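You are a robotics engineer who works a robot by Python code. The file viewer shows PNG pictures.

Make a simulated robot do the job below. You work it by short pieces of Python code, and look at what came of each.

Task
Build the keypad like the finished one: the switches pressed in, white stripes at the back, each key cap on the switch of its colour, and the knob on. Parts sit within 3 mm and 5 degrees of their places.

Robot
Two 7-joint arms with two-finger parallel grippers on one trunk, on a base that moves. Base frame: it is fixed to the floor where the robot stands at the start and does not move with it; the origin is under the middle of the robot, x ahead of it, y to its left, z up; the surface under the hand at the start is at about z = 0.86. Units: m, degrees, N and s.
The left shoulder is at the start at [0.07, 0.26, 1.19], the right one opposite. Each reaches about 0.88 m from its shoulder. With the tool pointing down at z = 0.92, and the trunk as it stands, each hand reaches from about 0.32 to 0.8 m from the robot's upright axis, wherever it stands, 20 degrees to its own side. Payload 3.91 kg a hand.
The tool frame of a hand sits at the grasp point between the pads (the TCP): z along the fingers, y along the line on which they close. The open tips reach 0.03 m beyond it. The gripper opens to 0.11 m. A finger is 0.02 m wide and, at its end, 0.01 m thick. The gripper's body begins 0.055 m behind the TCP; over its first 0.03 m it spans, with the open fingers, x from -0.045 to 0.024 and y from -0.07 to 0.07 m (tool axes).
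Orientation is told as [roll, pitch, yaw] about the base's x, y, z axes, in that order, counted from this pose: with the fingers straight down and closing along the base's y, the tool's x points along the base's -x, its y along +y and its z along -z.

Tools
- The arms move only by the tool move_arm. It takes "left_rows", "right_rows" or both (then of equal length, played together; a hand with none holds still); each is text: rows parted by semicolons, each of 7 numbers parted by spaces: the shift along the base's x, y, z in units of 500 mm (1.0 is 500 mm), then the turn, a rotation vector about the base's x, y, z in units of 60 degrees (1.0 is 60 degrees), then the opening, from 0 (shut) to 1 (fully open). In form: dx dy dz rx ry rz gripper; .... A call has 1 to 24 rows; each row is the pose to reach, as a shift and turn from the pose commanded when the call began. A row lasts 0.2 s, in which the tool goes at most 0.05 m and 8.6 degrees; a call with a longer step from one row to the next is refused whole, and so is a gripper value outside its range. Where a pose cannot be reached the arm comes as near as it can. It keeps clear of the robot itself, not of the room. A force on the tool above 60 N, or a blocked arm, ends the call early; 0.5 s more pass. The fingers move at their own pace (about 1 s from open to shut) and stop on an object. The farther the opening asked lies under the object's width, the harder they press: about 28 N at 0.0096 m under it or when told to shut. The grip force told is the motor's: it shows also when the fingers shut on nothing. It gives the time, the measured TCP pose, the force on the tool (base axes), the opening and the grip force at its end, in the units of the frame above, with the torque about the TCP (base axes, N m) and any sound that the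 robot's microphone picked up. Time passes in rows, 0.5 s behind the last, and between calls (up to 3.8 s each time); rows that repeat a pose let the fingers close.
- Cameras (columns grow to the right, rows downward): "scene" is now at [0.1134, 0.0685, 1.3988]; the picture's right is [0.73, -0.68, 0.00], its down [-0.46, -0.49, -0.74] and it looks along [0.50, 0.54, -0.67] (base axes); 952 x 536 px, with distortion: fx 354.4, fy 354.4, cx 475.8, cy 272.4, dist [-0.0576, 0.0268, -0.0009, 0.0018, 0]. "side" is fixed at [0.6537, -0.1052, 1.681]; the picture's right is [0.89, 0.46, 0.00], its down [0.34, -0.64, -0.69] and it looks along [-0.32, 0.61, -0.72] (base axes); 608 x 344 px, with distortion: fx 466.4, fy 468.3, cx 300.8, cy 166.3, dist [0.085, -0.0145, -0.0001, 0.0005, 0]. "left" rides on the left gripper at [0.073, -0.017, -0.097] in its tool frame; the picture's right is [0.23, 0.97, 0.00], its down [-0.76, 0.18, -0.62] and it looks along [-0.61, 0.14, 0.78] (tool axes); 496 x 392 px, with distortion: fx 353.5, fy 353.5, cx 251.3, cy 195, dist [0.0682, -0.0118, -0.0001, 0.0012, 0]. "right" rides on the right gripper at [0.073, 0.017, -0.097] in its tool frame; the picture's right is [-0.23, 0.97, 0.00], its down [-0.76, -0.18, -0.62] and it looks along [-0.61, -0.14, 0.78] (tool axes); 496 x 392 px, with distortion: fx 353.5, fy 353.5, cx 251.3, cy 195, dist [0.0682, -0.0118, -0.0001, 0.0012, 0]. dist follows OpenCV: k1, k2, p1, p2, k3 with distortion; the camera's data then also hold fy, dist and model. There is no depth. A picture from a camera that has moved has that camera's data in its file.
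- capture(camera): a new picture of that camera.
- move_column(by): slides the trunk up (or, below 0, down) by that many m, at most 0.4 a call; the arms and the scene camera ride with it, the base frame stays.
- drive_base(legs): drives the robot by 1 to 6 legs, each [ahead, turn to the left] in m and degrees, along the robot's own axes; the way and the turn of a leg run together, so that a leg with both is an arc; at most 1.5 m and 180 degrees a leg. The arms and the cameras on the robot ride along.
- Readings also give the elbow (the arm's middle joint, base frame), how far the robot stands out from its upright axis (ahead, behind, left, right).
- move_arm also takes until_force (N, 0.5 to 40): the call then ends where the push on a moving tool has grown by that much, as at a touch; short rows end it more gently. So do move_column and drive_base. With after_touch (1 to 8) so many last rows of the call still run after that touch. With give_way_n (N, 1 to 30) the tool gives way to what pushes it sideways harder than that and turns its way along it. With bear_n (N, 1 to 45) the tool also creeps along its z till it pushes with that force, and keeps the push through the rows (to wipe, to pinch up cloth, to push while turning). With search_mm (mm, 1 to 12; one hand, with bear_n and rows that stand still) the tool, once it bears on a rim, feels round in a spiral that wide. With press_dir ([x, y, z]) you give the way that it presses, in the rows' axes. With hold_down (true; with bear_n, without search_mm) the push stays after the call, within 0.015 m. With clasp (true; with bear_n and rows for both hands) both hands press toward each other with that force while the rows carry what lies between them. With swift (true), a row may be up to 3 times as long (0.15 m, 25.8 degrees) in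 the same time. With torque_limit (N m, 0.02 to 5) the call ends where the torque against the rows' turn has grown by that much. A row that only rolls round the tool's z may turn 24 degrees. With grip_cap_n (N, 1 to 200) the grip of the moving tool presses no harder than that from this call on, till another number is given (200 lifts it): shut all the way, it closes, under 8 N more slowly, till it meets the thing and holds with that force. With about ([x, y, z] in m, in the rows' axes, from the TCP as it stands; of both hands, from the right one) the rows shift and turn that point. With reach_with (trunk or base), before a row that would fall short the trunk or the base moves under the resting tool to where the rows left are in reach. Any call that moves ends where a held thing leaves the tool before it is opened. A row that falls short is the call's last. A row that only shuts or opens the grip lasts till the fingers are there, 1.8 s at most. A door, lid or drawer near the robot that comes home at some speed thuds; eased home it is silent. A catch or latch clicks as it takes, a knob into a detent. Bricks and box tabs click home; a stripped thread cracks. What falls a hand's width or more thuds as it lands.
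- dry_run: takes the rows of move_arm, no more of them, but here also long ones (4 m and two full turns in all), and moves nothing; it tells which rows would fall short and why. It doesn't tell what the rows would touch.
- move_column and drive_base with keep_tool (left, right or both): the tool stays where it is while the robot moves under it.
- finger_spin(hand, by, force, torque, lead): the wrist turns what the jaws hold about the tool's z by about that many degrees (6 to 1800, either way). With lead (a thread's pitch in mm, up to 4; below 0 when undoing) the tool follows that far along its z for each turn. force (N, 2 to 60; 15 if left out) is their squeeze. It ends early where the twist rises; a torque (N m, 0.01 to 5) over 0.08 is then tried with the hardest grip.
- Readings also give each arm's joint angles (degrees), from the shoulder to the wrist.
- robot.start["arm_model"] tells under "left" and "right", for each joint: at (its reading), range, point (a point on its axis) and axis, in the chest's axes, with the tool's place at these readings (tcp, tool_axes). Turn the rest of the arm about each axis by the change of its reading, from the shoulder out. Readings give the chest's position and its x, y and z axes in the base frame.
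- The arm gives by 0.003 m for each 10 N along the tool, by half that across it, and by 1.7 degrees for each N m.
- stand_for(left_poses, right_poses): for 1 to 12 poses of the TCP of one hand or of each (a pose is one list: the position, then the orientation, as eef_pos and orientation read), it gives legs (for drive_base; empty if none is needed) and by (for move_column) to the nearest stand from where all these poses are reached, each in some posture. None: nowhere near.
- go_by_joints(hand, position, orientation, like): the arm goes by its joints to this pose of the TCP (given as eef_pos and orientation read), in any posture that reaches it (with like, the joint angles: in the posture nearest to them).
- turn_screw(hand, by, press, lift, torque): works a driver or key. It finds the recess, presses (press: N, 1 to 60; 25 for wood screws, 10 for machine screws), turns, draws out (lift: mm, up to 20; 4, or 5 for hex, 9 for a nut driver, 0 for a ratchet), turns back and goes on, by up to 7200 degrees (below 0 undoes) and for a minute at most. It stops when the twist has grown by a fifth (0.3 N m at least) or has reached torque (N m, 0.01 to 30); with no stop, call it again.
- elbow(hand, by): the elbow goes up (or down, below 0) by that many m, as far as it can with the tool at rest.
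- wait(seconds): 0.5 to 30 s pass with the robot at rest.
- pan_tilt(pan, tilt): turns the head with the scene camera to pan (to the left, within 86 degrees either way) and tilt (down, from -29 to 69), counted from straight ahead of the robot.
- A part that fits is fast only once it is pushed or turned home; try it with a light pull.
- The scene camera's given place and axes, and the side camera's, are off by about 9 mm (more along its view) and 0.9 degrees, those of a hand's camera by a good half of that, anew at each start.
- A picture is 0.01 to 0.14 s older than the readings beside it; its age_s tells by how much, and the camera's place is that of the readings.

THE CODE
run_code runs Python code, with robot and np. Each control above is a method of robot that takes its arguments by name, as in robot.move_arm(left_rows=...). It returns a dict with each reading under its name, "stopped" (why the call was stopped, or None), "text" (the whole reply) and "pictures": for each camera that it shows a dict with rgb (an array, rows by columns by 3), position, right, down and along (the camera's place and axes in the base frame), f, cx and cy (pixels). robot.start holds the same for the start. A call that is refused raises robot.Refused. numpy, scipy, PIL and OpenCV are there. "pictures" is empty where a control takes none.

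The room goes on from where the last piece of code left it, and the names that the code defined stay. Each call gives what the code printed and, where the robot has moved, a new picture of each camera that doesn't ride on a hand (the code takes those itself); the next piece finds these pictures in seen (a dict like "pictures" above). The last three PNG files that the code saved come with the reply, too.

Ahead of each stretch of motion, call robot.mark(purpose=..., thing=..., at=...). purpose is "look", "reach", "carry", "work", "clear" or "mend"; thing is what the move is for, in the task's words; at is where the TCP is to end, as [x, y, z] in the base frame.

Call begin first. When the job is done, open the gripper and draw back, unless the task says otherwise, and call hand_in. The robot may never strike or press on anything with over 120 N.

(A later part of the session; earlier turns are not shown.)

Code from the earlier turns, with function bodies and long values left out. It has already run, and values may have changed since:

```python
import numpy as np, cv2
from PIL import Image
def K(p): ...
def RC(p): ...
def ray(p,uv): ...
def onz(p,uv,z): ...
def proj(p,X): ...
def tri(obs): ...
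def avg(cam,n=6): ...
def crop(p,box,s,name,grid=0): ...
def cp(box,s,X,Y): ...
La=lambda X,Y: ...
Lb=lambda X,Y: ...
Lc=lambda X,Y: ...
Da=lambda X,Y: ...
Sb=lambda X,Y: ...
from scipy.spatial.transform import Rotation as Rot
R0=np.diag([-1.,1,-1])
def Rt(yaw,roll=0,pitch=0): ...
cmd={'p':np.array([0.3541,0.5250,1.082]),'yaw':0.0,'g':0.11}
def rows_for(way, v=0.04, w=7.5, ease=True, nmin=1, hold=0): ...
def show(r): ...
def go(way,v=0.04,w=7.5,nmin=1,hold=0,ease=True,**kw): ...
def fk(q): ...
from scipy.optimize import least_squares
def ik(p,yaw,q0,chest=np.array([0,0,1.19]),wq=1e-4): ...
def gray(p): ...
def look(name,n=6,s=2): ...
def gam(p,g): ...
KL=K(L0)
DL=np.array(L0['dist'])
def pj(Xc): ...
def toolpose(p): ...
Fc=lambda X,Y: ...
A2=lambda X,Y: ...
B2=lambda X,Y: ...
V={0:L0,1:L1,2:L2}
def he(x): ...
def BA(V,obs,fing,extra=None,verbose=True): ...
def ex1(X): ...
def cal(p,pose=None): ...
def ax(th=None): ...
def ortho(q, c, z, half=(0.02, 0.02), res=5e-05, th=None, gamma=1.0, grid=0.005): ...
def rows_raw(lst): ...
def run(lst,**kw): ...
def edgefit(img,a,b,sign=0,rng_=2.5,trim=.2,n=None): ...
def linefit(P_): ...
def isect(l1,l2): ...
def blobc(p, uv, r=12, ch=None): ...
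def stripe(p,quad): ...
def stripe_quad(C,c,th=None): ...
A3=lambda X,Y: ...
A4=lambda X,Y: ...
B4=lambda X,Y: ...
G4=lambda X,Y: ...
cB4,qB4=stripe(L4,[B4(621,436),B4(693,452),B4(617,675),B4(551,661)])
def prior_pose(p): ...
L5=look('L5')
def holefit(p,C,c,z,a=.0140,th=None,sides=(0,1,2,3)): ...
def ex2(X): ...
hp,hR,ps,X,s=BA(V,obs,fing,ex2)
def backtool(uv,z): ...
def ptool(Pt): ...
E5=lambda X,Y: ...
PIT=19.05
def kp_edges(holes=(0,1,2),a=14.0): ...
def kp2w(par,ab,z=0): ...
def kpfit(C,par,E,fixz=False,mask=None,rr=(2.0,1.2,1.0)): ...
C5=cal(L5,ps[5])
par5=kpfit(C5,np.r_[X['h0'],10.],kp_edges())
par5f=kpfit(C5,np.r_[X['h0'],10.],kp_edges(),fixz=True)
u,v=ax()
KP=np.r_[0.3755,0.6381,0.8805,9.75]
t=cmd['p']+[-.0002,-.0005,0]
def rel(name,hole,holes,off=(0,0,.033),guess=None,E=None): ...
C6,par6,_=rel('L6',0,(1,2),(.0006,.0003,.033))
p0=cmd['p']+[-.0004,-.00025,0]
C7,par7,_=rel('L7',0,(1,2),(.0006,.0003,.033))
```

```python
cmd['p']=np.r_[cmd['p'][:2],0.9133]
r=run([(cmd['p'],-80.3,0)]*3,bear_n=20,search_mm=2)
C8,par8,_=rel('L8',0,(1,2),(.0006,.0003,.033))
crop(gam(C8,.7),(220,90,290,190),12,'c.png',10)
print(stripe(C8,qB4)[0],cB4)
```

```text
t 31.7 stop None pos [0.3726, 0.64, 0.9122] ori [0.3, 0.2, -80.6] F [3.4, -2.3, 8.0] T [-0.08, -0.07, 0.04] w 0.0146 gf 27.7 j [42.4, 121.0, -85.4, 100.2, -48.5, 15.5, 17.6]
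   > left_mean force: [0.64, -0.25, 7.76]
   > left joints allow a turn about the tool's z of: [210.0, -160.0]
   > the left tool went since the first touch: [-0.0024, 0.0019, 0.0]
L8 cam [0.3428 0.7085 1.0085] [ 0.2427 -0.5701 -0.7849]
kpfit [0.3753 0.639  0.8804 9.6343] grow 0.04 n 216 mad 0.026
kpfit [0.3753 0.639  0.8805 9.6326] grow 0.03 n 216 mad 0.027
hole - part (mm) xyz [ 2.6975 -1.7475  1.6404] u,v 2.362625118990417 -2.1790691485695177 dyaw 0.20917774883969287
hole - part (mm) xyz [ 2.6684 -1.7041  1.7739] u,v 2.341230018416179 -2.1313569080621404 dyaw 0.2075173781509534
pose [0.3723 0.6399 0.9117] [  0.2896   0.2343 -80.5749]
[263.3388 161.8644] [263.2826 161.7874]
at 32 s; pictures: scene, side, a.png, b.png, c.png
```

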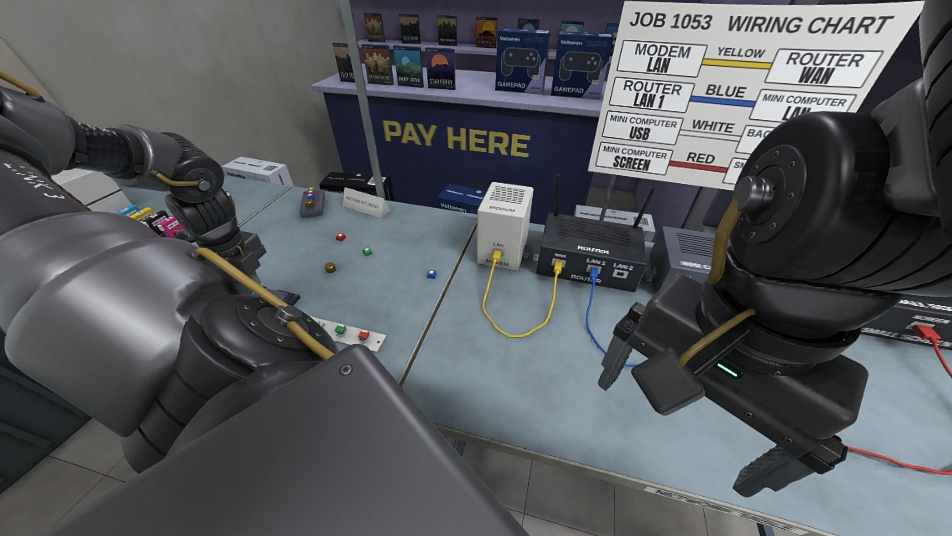

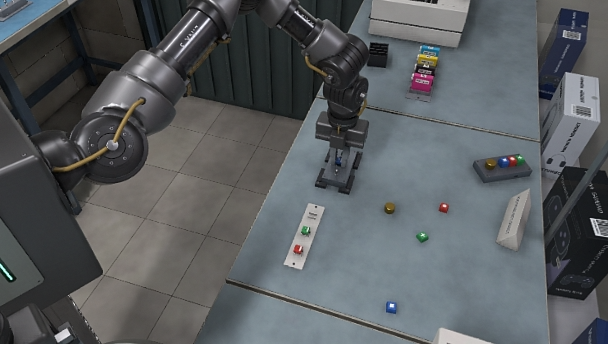

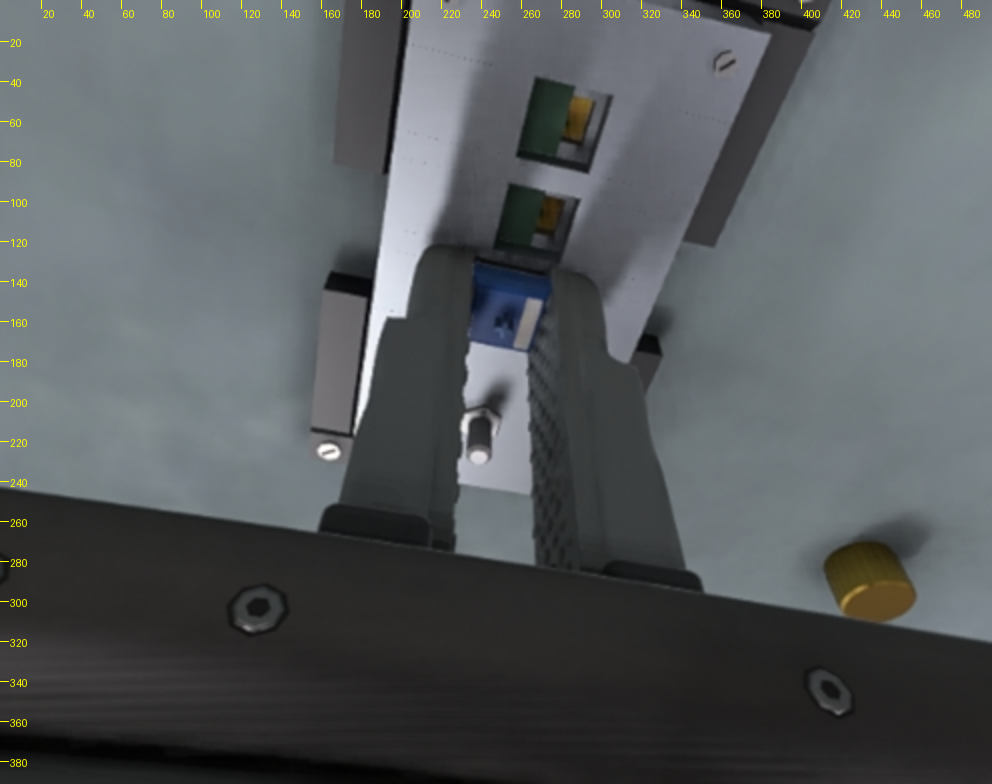

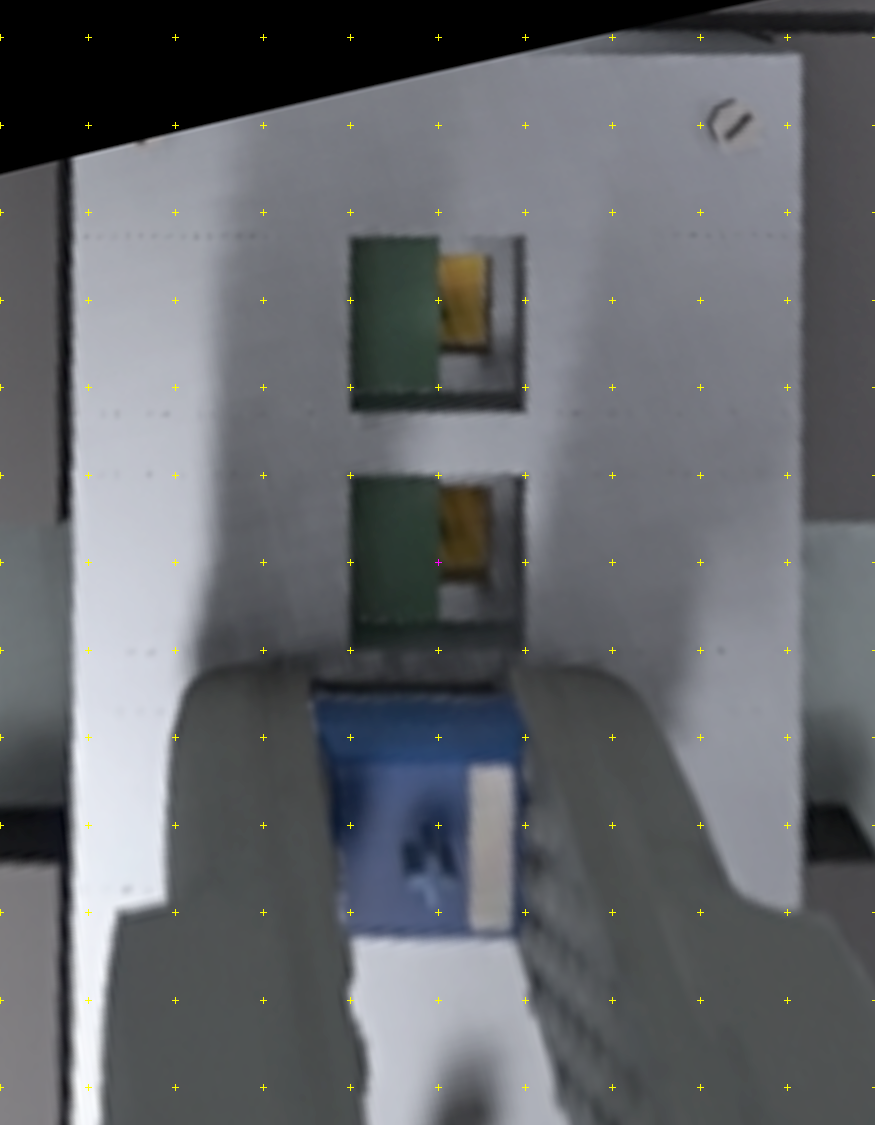

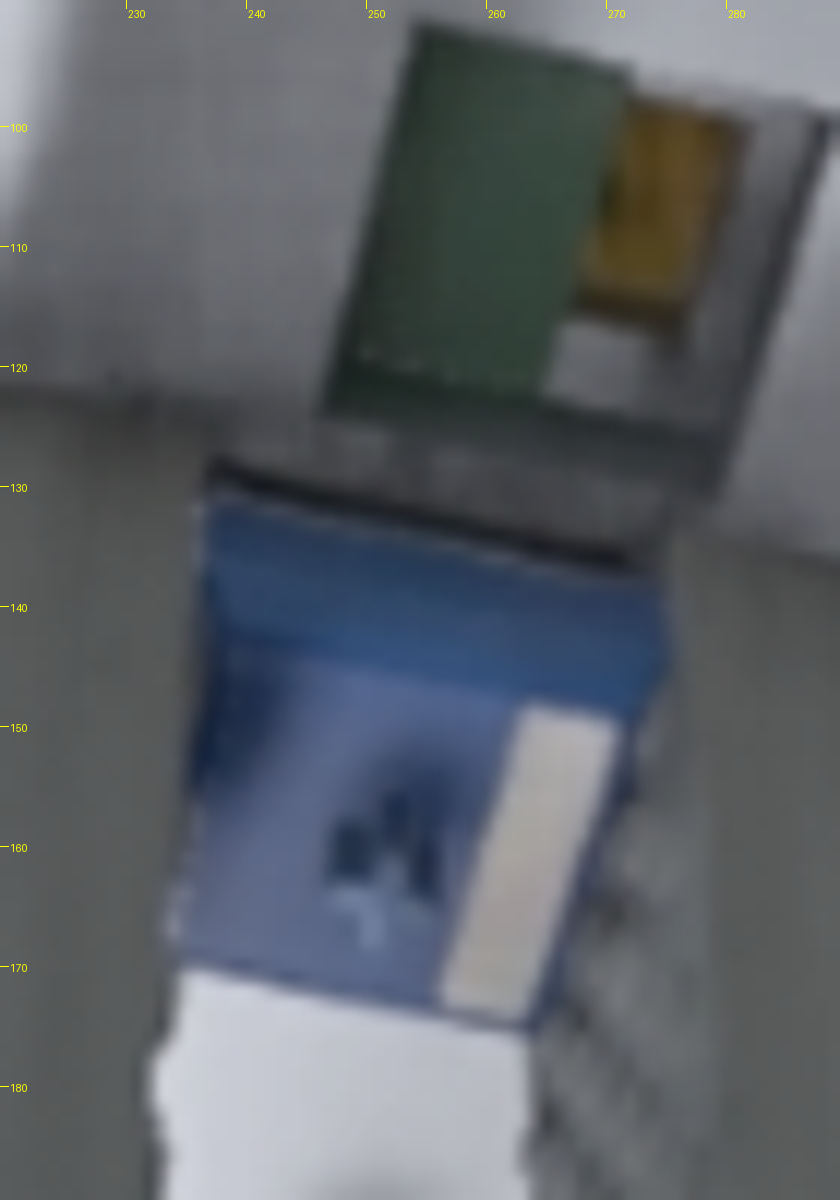

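```python
robot.mark(purpose='mend',thing='blue switch',at=[0.3752,0.638,0.913])
cmd['p']=np.array([0.3720,0.6402,0.9100])
p0=cmd['p'].copy()
r=run([(p0+[0.0003,-0.0002,.003],-80.3,0),(p0+[.003,-.002,.0042],-80.2,0)])
C9,par9,_=rel('L9',0,(1,2),(.0010,.0002,.0314))
crop(gam(C9,.7),(220,90,290,190),12,'c.png',10)
```

```text
t 32.6 stop None pos [0.3729, 0.6401, 0.9125] ori [0.2, 0.3, -79.5] F [-0.5, -0.3, 1.0] T [0.06, 0.04, 0.01] w 0.0146 gf 28.1 j [42.4, 120.9, -84.9, 100.3, -49.0, 15.4, 18.8]
   > left joints allow a turn about the tool's z of: [210.0, -160.0]
L9 cam [0.3414 0.7082 1.0088] [ 0.2509 -0.5671 -0.7845]
kpfit [0.3752 0.6389 0.8805 9.6783] grow 0.04 n 215 mad 0.024
kpfit [0.3752 0.6389 0.8805 9.6779] grow 0.04 n 215 mad 0.025
hole - part (mm) xyz [ 2.883  -2.2801 -0.1817] u,v 2.4552104590580273 -2.7353551629231925 dyaw -0.7668015193666662
hole - part (mm) xyz [ 2.8769 -2.2716 -0.1548] u,v 2.45065235477427 -2.7259988586638255 dyaw -0.7672245733969874
pose [0.3722 0.64   0.912 ] [  0.1953   0.2517 -79.5549]
at 33 s; pictures: scene, side, a.png, b.png, c.png
```

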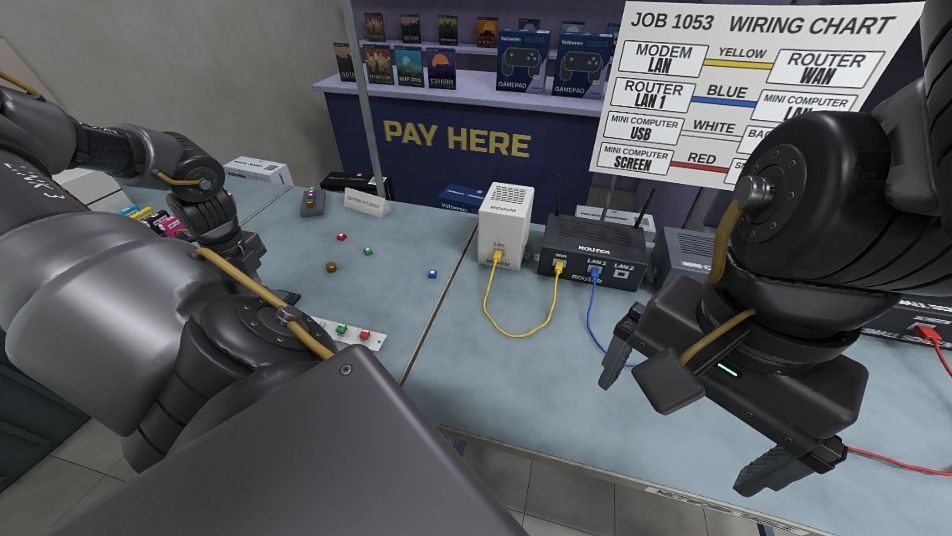

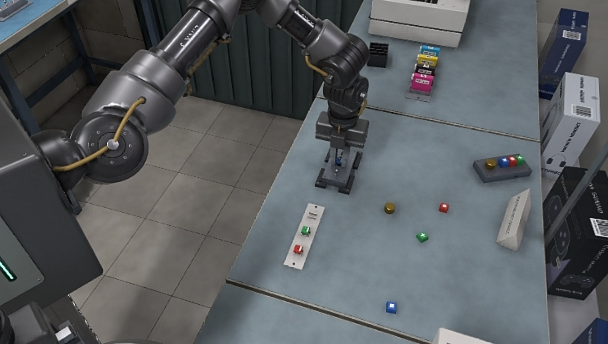

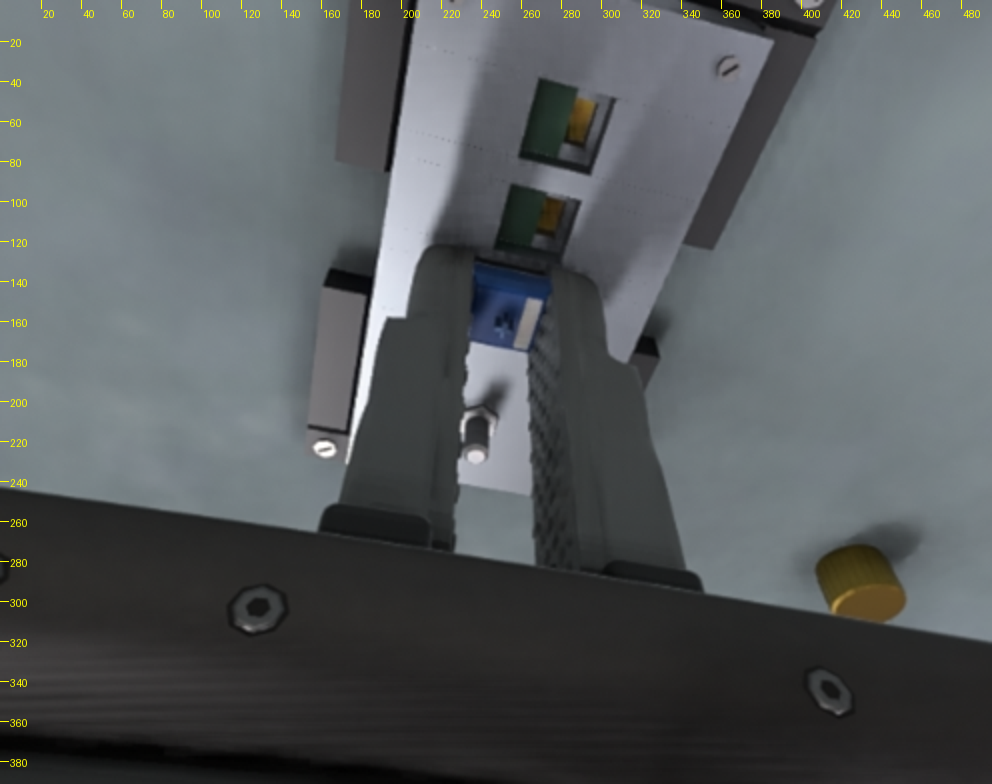

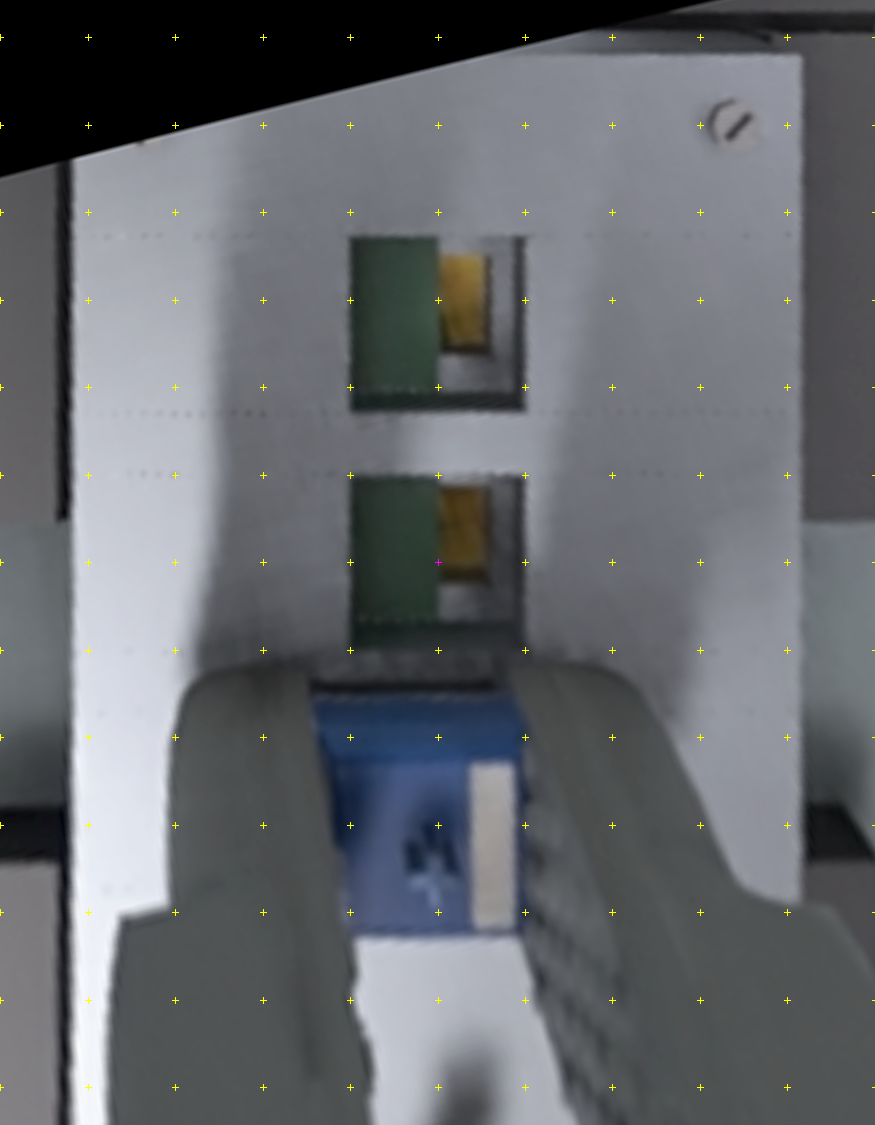

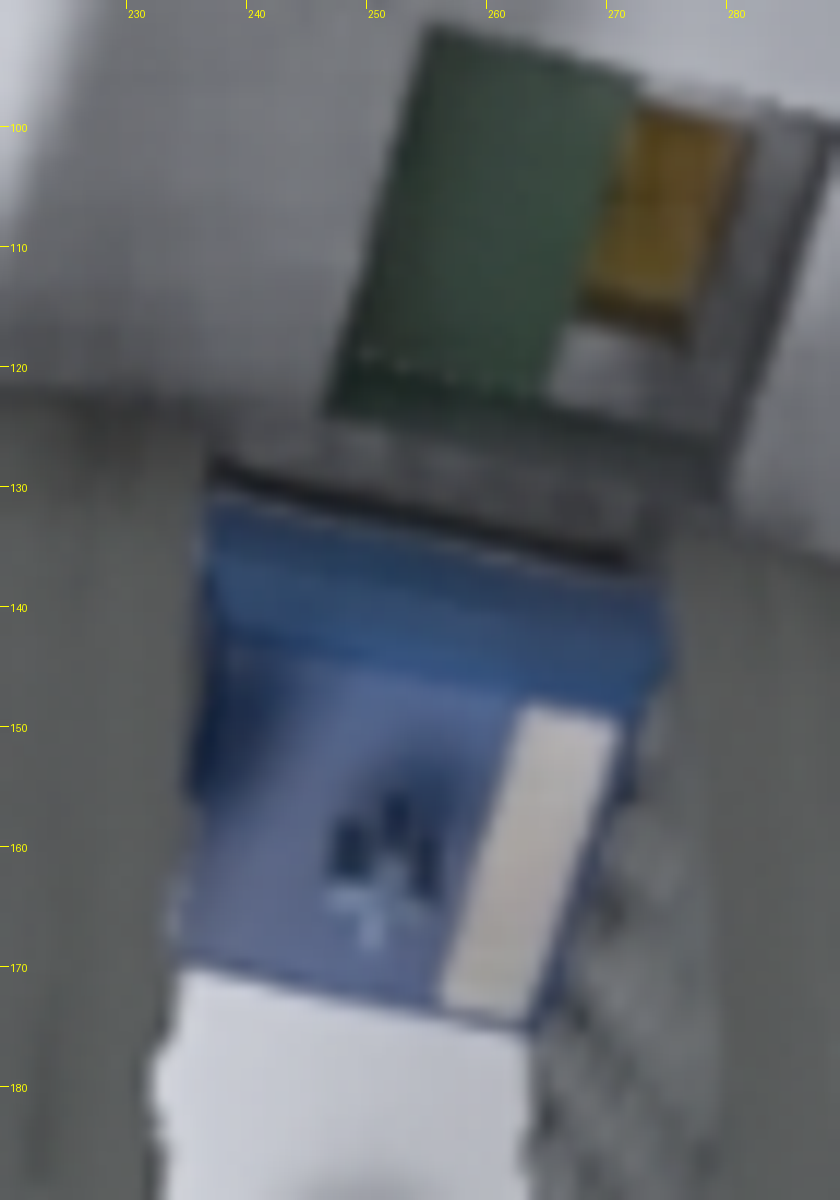

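```python
cmd['p']=np.array([0.3725,0.640,0.912]); cmd['yaw']=-79.55
p0=cmd['p'].copy()
r=run([(p0+[0.0005,-0.0004,.002],-79.8,0),(p0+[.0028,-.0022,.0025],-80.3,0)])
C9,par9,_=rel('L10',0,(1,2),(.0010,.0002,.0314))
crop(gam(C9,.7),(220,90,290,190),12,'c.png',10)
```

```text
t 33.4 stop None pos [0.3762, 0.6375, 0.9152] ori [0.2, 0.3, -80.1] F [0.4, 0.3, 0.9] T [0.0, 0.0, 0.04] w 0.0146 gf 27.4 j [42.0, 120.9, -83.9, 100.5, -49.5, 15.5, 18.6]
   > left joints allow a turn about the tool's z of: [210.0, -160.0]
L10 cam [0.345  0.7054 1.0126] [ 0.2463 -0.571  -0.7832]
kpfit [0.375  0.6385 0.8809 9.6558] grow 0.04 n 219 mad 0.024
kpfit [0.3751 0.6384 0.8805 9.6548] grow 0.06 n 218 mad 0.026
hole - part (mm) xyz [-0.4959  0.3264 -3.0513] u,v -0.4334292700888088 0.4056703079941822 dyaw -0.20286063355524675
hole - part (mm) xyz [-0.4162  0.1935 -3.4815] u,v -0.3773953494571494 0.2612232606631675 dyaw -0.20390953036238102
pose [0.3754 0.637  0.9154] [  0.2218   0.1969 -80.1413]
at 33 s; pictures: scene, side, a.png, b.png, c.png
```

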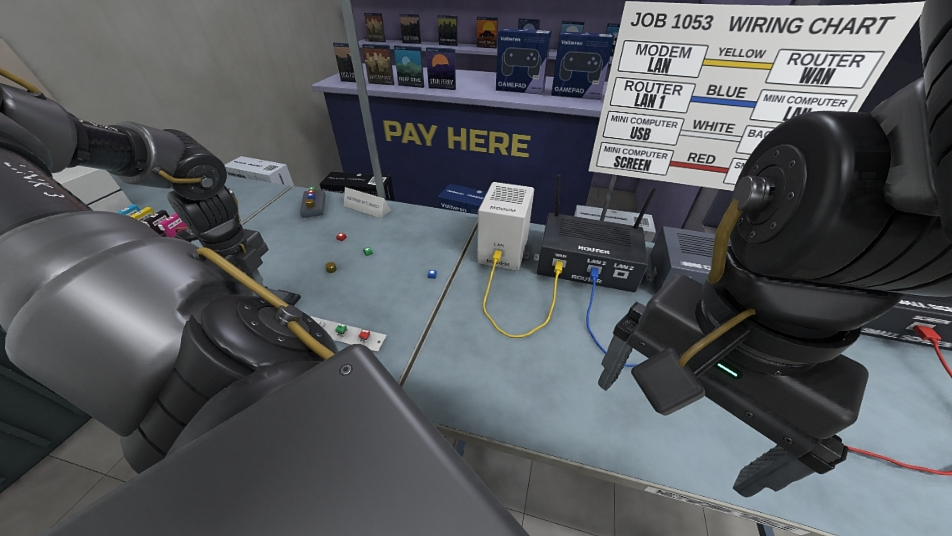

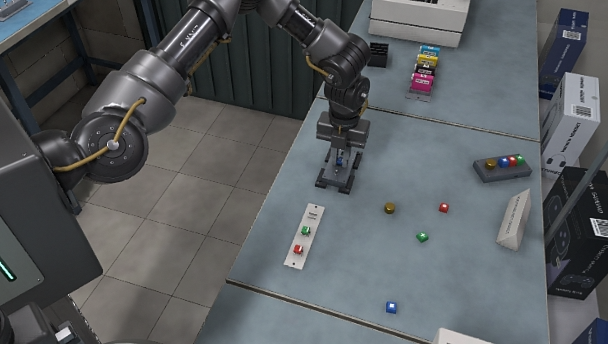

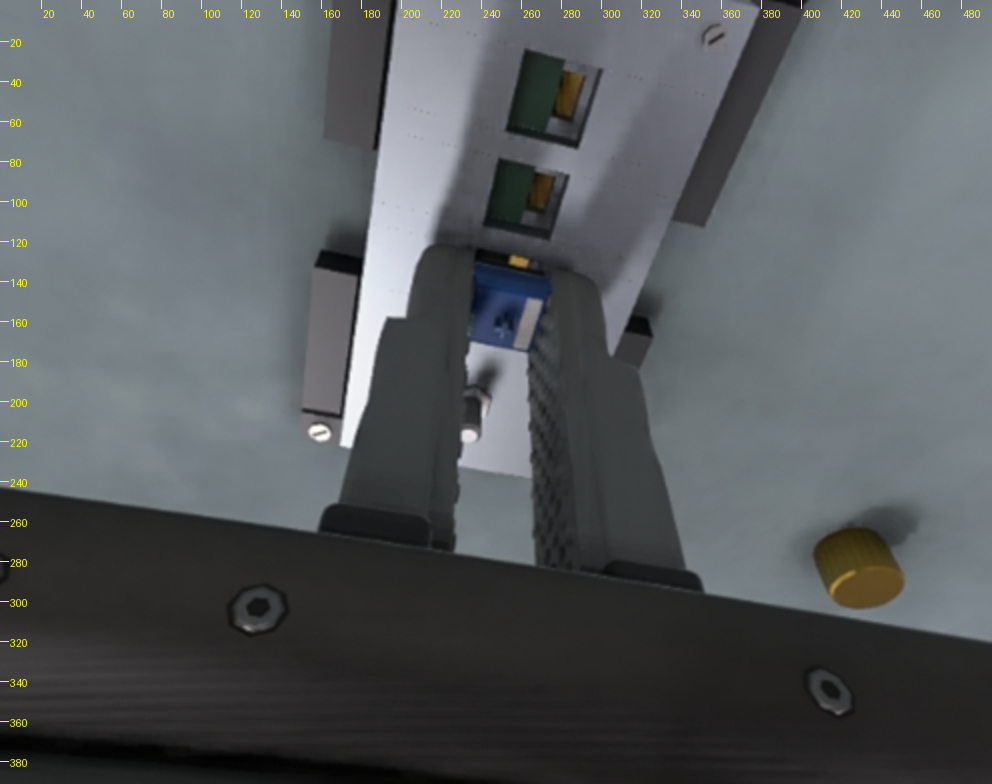

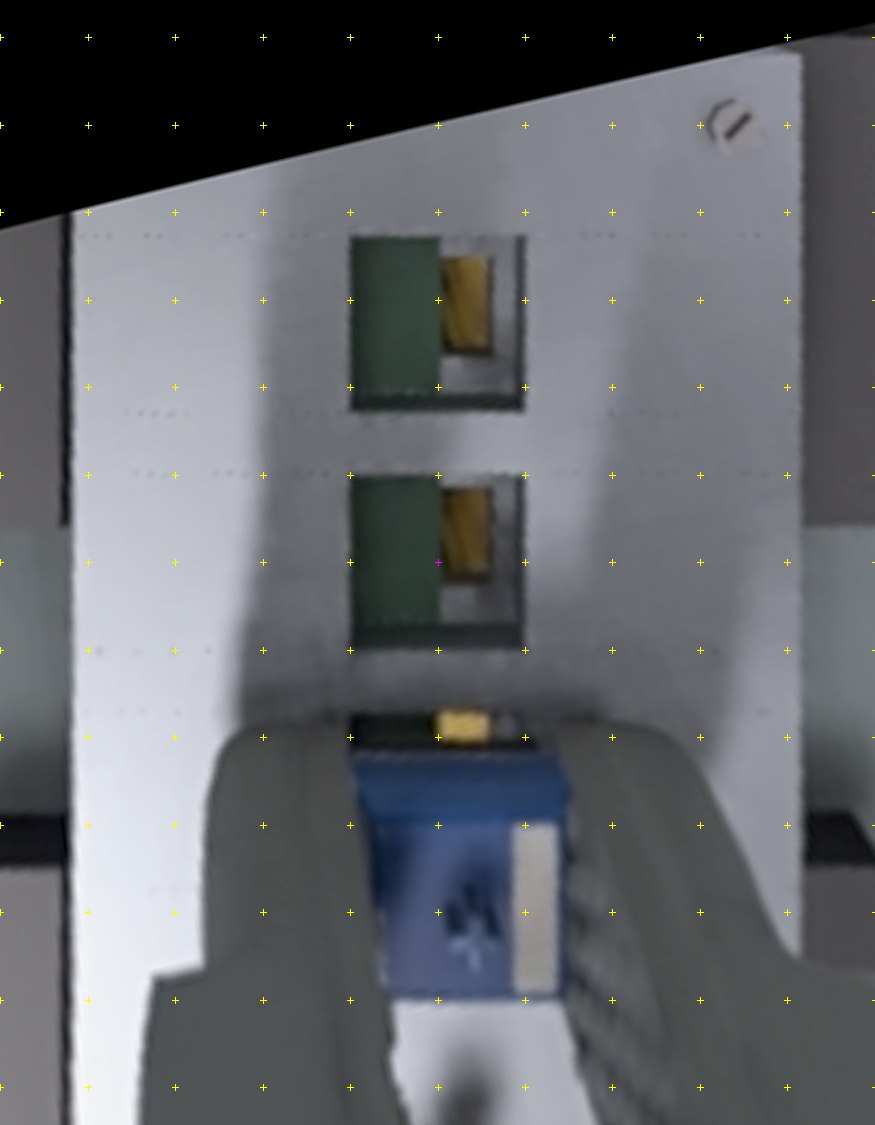

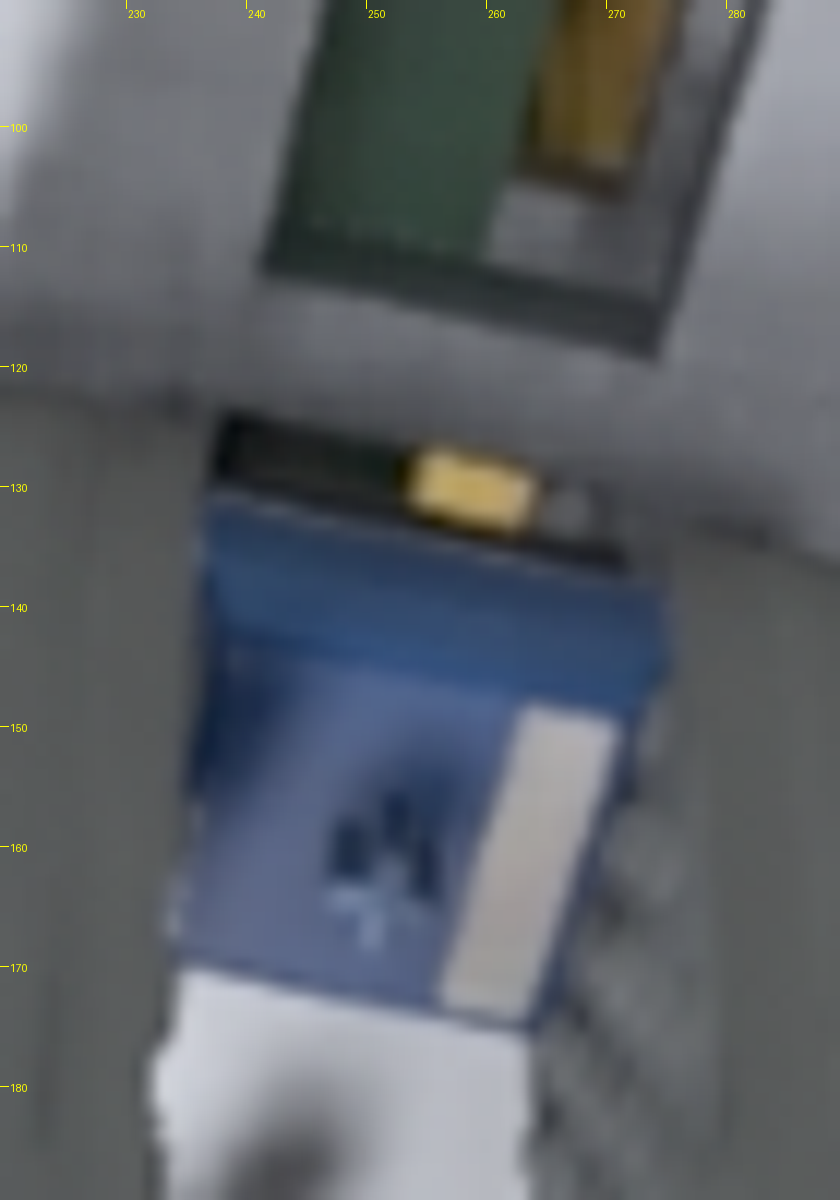

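```python
p0=cmd['p'].copy()
r=run([(p0+[-0.0002,0.00015,-.0015],-80.4,0),(p0+[-.0002,.00015,-.0026],-80.45,0)])
C9,par9,_=rel('L11',0,(1,2),(.0010,.0002,.0314))
crop(gam(C9,.7),(220,90,290,190),12,'c.png',10)
import os
def keep(*names):
    for n in ['a.png','b.png','c.png']:
        if n not in names and os.path.exists(n): os.remove(n)
keep('c.png')
```

```text
t 34.1 stop None pos [0.376, 0.6378, 0.9118] ori [0.2, 0.3, -80.1] F [1.2, -0.3, -1.1] T [-0.03, 0.01, -0.03] w 0.0146 gf 28.2 j [42.1, 120.7, -84.3, 100.4, -49.2, 15.3, 18.6]
   > left joints allow a turn about the tool's z of: [210.0, -160.0]
L11 cam [0.3469 0.7054 1.0089] [ 0.247  -0.5704 -0.7833]
kpfit [0.3758 0.6387 0.8802 9.6581] grow 0.04 n 222 mad 0.025
kpfit [0.3757 0.6388 0.8805 9.6561] grow 0.03 n 222 mad 0.028
hole - part (mm) xyz [-0.6259  0.2681 -0.2566] u,v -0.5714359142845569 0.3702240023702008 dyaw -0.20910992329260125
hole - part (mm) xyz [-0.6902  0.3726  0.0764] u,v -0.617098668625404 0.4841046389917531 dyaw -0.21111301678544692
pose [0.3763 0.6372 0.9118] [  0.2473   0.2096 -80.1327]
at 34 s; pictures: scene, side, c.png
```

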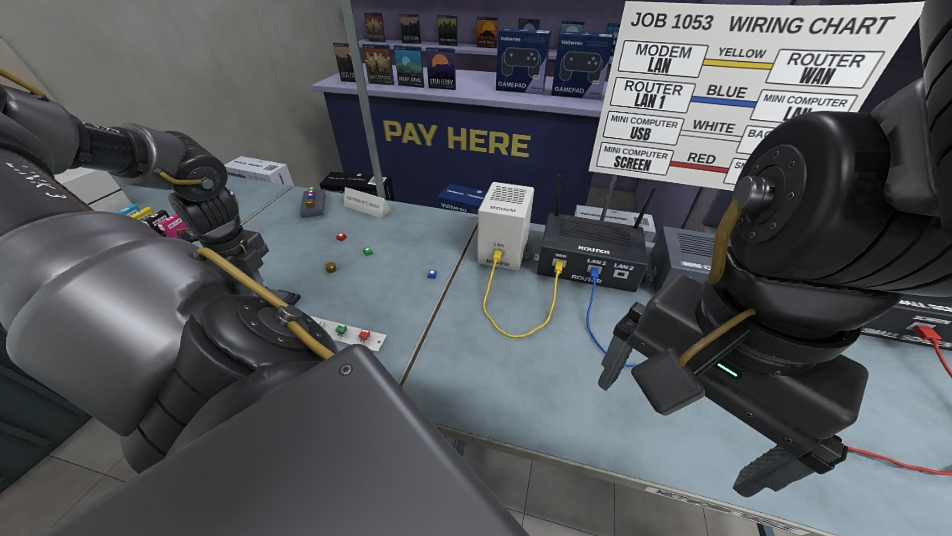

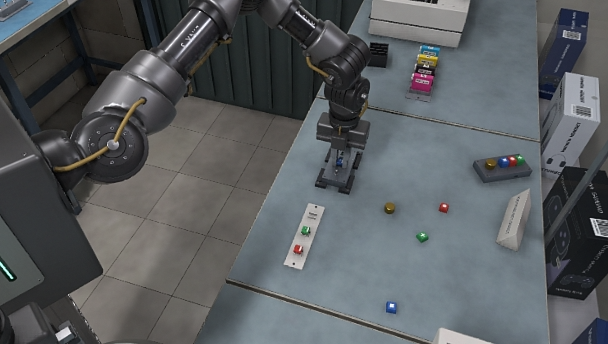

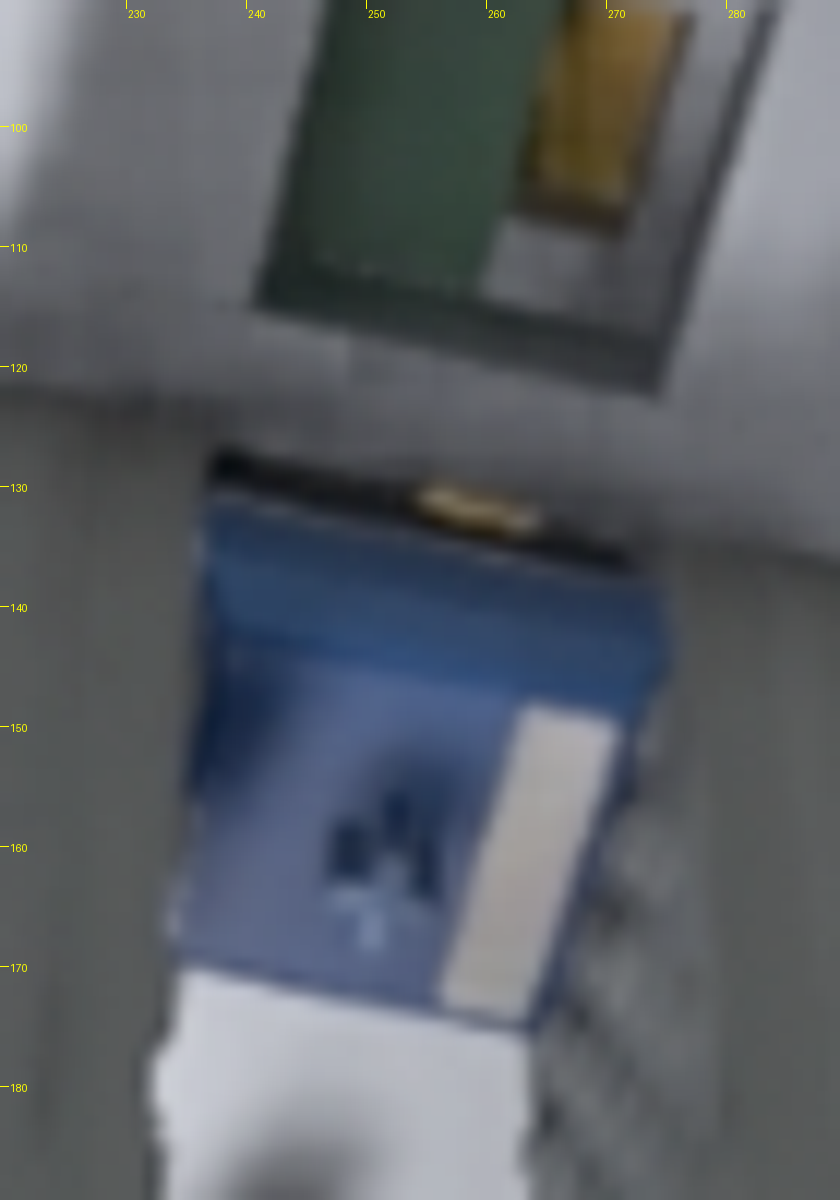

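```python
p0=cmd['p']+[-0.00065,0.00032,0]
r=run([(p0,-80.5,0),(p0,-80.5,0),(p0-[0,0,.001],-80.5,0),(p0-[0,0,.002],-80.5,0),(p0-[0,0,.002],-80.5,0)])
C9,par9,_=rel('L12',0,(1,2),(.0010,.0002,.0314))
crop(gam(C9,.7),(220,90,290,190),12,'c.png',10)
keep('c.png')
```

```text
t 35.1 stop None pos [0.3745, 0.6384, 0.9119] ori [0.2, 0.3, -80.1] F [0.3, 0.2, 3.5] T [-0.04, 0.04, -0.01] w 0.0146 gf 28.1 j [42.2, 120.6, -84.6, 100.4, -49.0, 15.3, 18.6]
   > left joints allow a turn about the tool's z of: [210.0, -160.0]
L12 cam [0.3452 0.7062 1.0086] [ 0.2464 -0.5699 -0.7839]
kpfit [0.3755 0.6394 0.8805 9.6313] grow 0.04 n 221 mad 0.027
kpfit [0.3755 0.6394 0.8805 9.6313] grow 0.04 n 221 mad 0.026
hole - part (mm) xyz [0.7322 0.3095 0.2006] u,v 0.774001898019206 0.1810171029089682 dyaw -0.24529067350731282
hole - part (mm) xyz [0.7301 0.3127 0.211 ] u,v 0.772511245336257 0.18456367447587463 dyaw -0.24527224908175072
pose [0.3746 0.638  0.9117] [  0.22     0.2305 -80.1234]
at 35 s; pictures: scene, side, c.png
```

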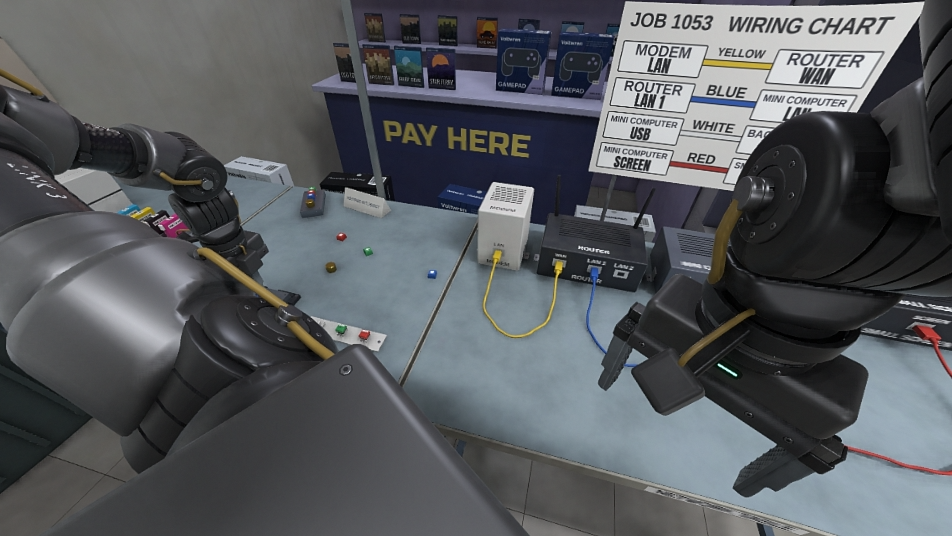

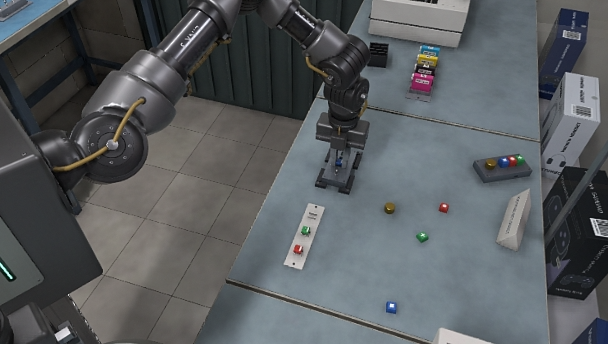

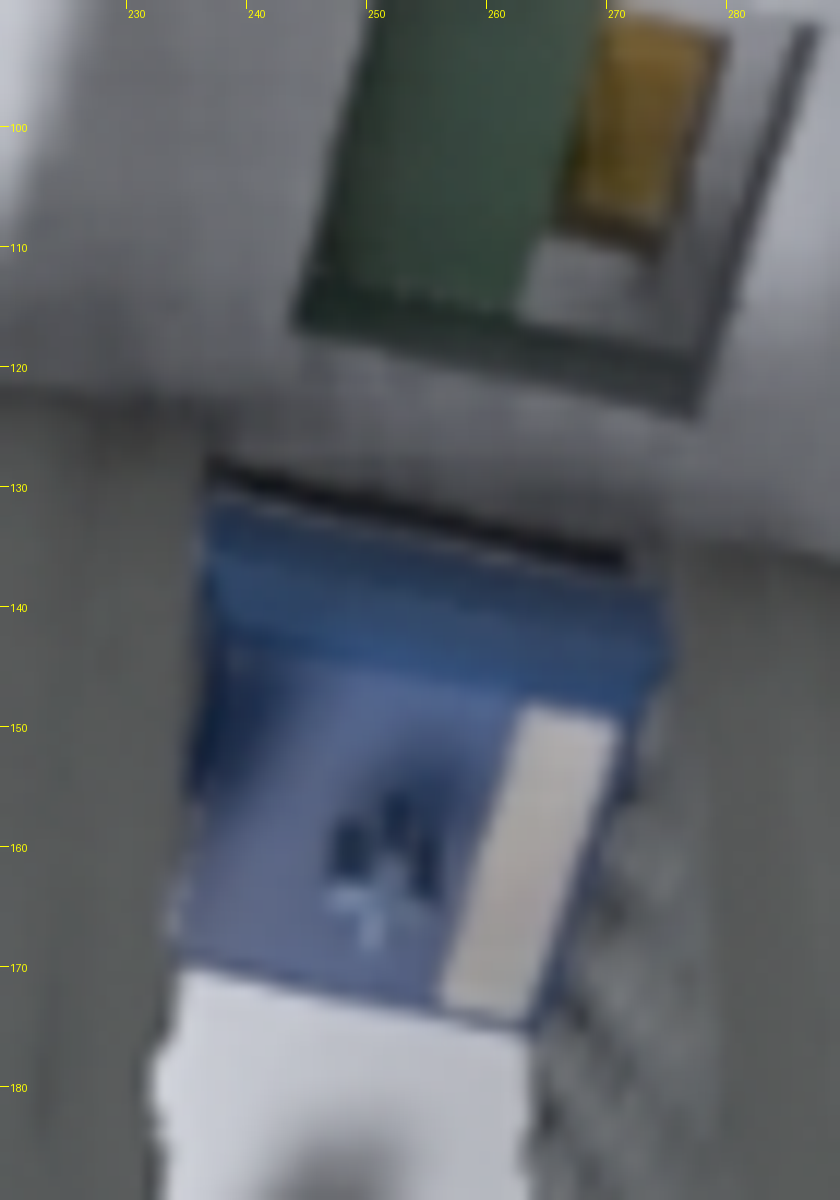

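```python
p0=cmd['p'].copy()
r=run([(p0+u*d*1e-3+v*d*.15e-3,-80.6,0) for d in [.3,.6,.9,1.2,1.2,1.2]])
C9,par9,_=rel('L13',0,(1,2),(.0010,.0002,.0314))
crop(gam(C9,.7),(220,90,290,190),12,'c.png',10)
keep('c.png')
```

```text
t 36.4 stop None pos [0.3754, 0.6382, 0.9121] ori [0.1, 0.0, -80.6] F [-1.3, -2.5, 4.3] T [-0.08, 0.1, 0.0] w 0.0146 gf 28.1 j [41.9, 120.4, -84.4, 99.9, -49.1, 15.7, 17.9]
   > left_mean force: [-0.94, -2.19, 3.04]
   > left joints allow a turn about the tool's z of: [210.0, -160.0]
L13 cam [0.3466 0.7079 1.0079] [ 0.2395 -0.5731 -0.7837]
kpfit [0.3751 0.639  0.8803 9.6759] grow 0.03 n 220 mad 0.025
kpfit [0.3751 0.6391 0.8805 9.6751] grow 0.02 n 220 mad 0.025
hole - part (mm) xyz [-0.3363 -0.5752  0.2819] u,v -0.42881592963134174 -0.5099369973934786 dyaw 0.2962847409832108
hole - part (mm) xyz [-0.3685 -0.5197  0.453 ] u,v -0.45123569818985637 -0.449801161887677 dyaw 0.2953967601339116
pose [0.3754 0.6385 0.9114] [  0.0908   0.0522 -80.6203]
at 36 s; pictures: scene, side, c.png
```

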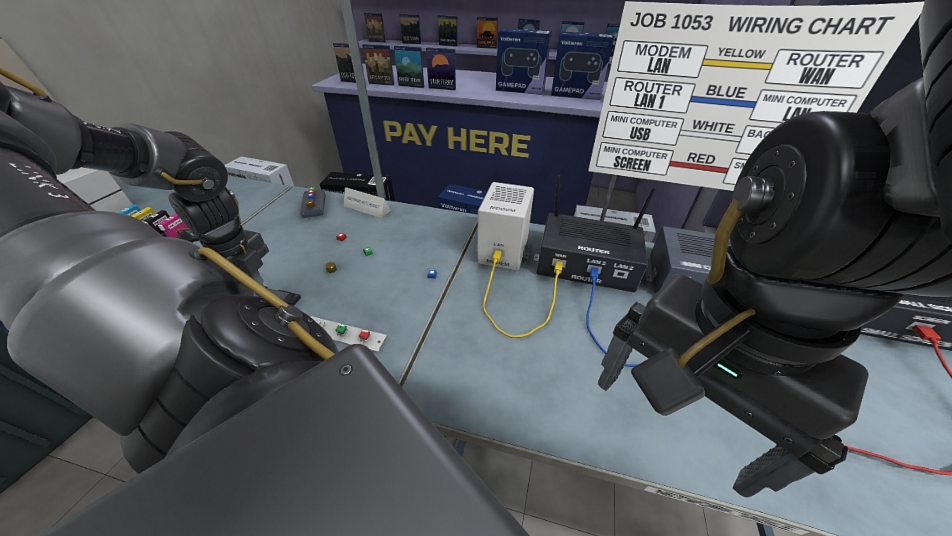

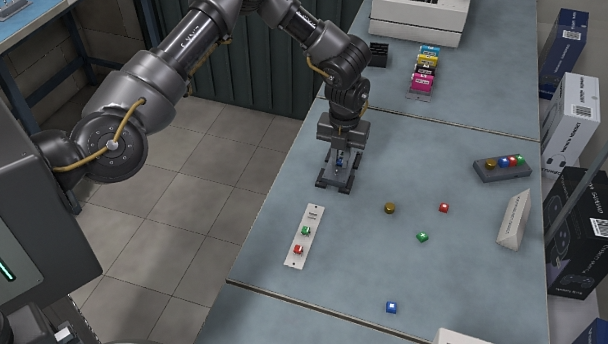

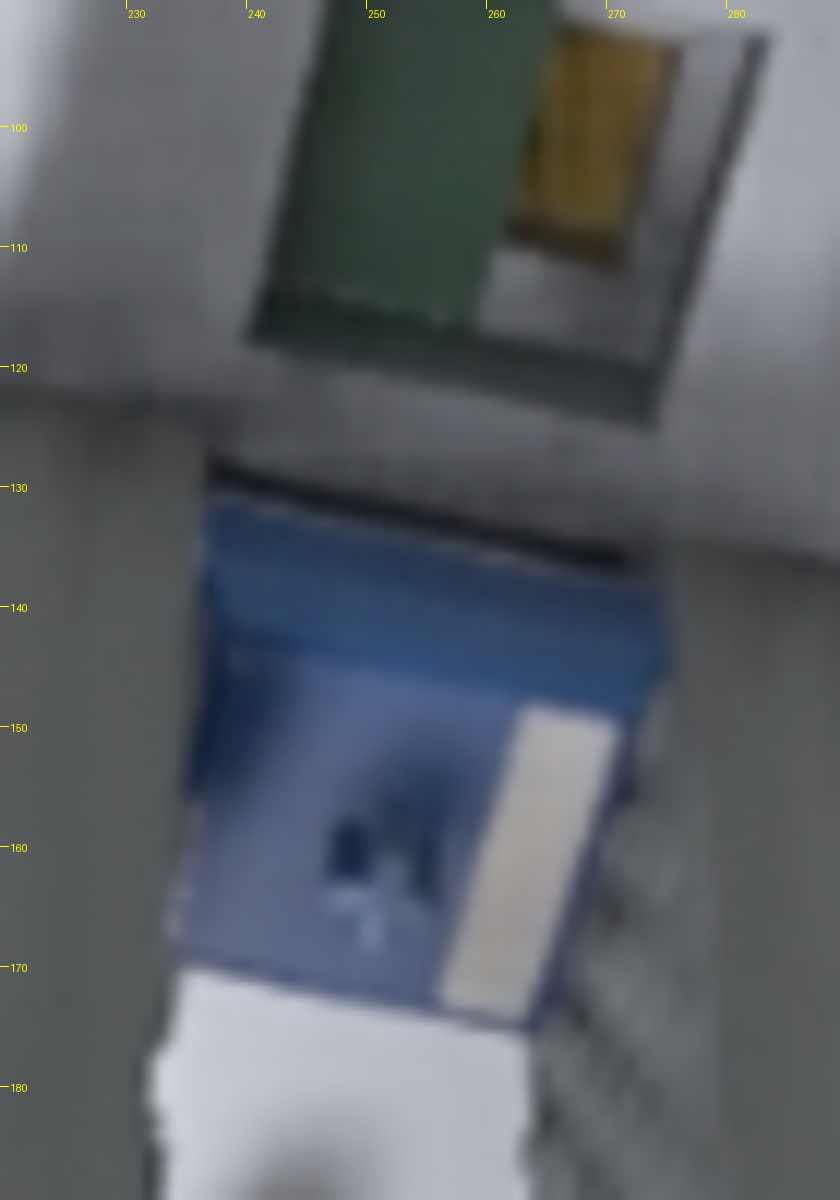

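```python
p0=cmd['p'].copy()
p1=p0+[-0.0004,-0.0007,0.001]
r=run([(p1,-80.5,0),(p1,-80.5,.019),(p1+[0,0,.003],-80.4,.019)])
C9,par9,_=rel('L14',0,(1,2),(.0,.0,.0314))
crop(gam(C9,.7),(220,90,290,190),12,'c.png',10)
keep('b.png','c.png')
```

```text
t 37.9 stop None pos [0.3766, 0.637, 0.9152] ori [0.0, 0.2, -80.2] F [0.8, -0.8, -0.1] T [0.03, -0.01, 0.01] w 0.0194 gf 0.1 j [41.8, 120.7, -83.8, 100.2, -49.5, 15.7, 18.5]
   > left joints allow a turn about the tool's z of: [210.0, -160.0]
L14 cam [0.3465 0.707  1.0107] [ 0.2437 -0.5712 -0.7838]
kpfit [0.3752 0.6385 0.8806 9.6111] grow 0.04 n 220 mad 0.026
kpfit [0.3752 0.6385 0.8805 9.6111] grow 0.05 n 219 mad 0.026
hole - part (mm) xyz [-0.9747  0.8273 -2.3882] u,v -0.8205213773503789 0.980456788903504 dyaw -0.19317508232039415
hole - part (mm) xyz [-0.9563  0.7951 -2.4902] u,v -0.8078753452856404 0.9455912483440506 dyaw -0.19315096063007786
pose [0.3762 0.6376 0.9144] [  0.0305   0.1543 -80.1957]
at 38 s; pictures: scene, side, b.png, c.png
```

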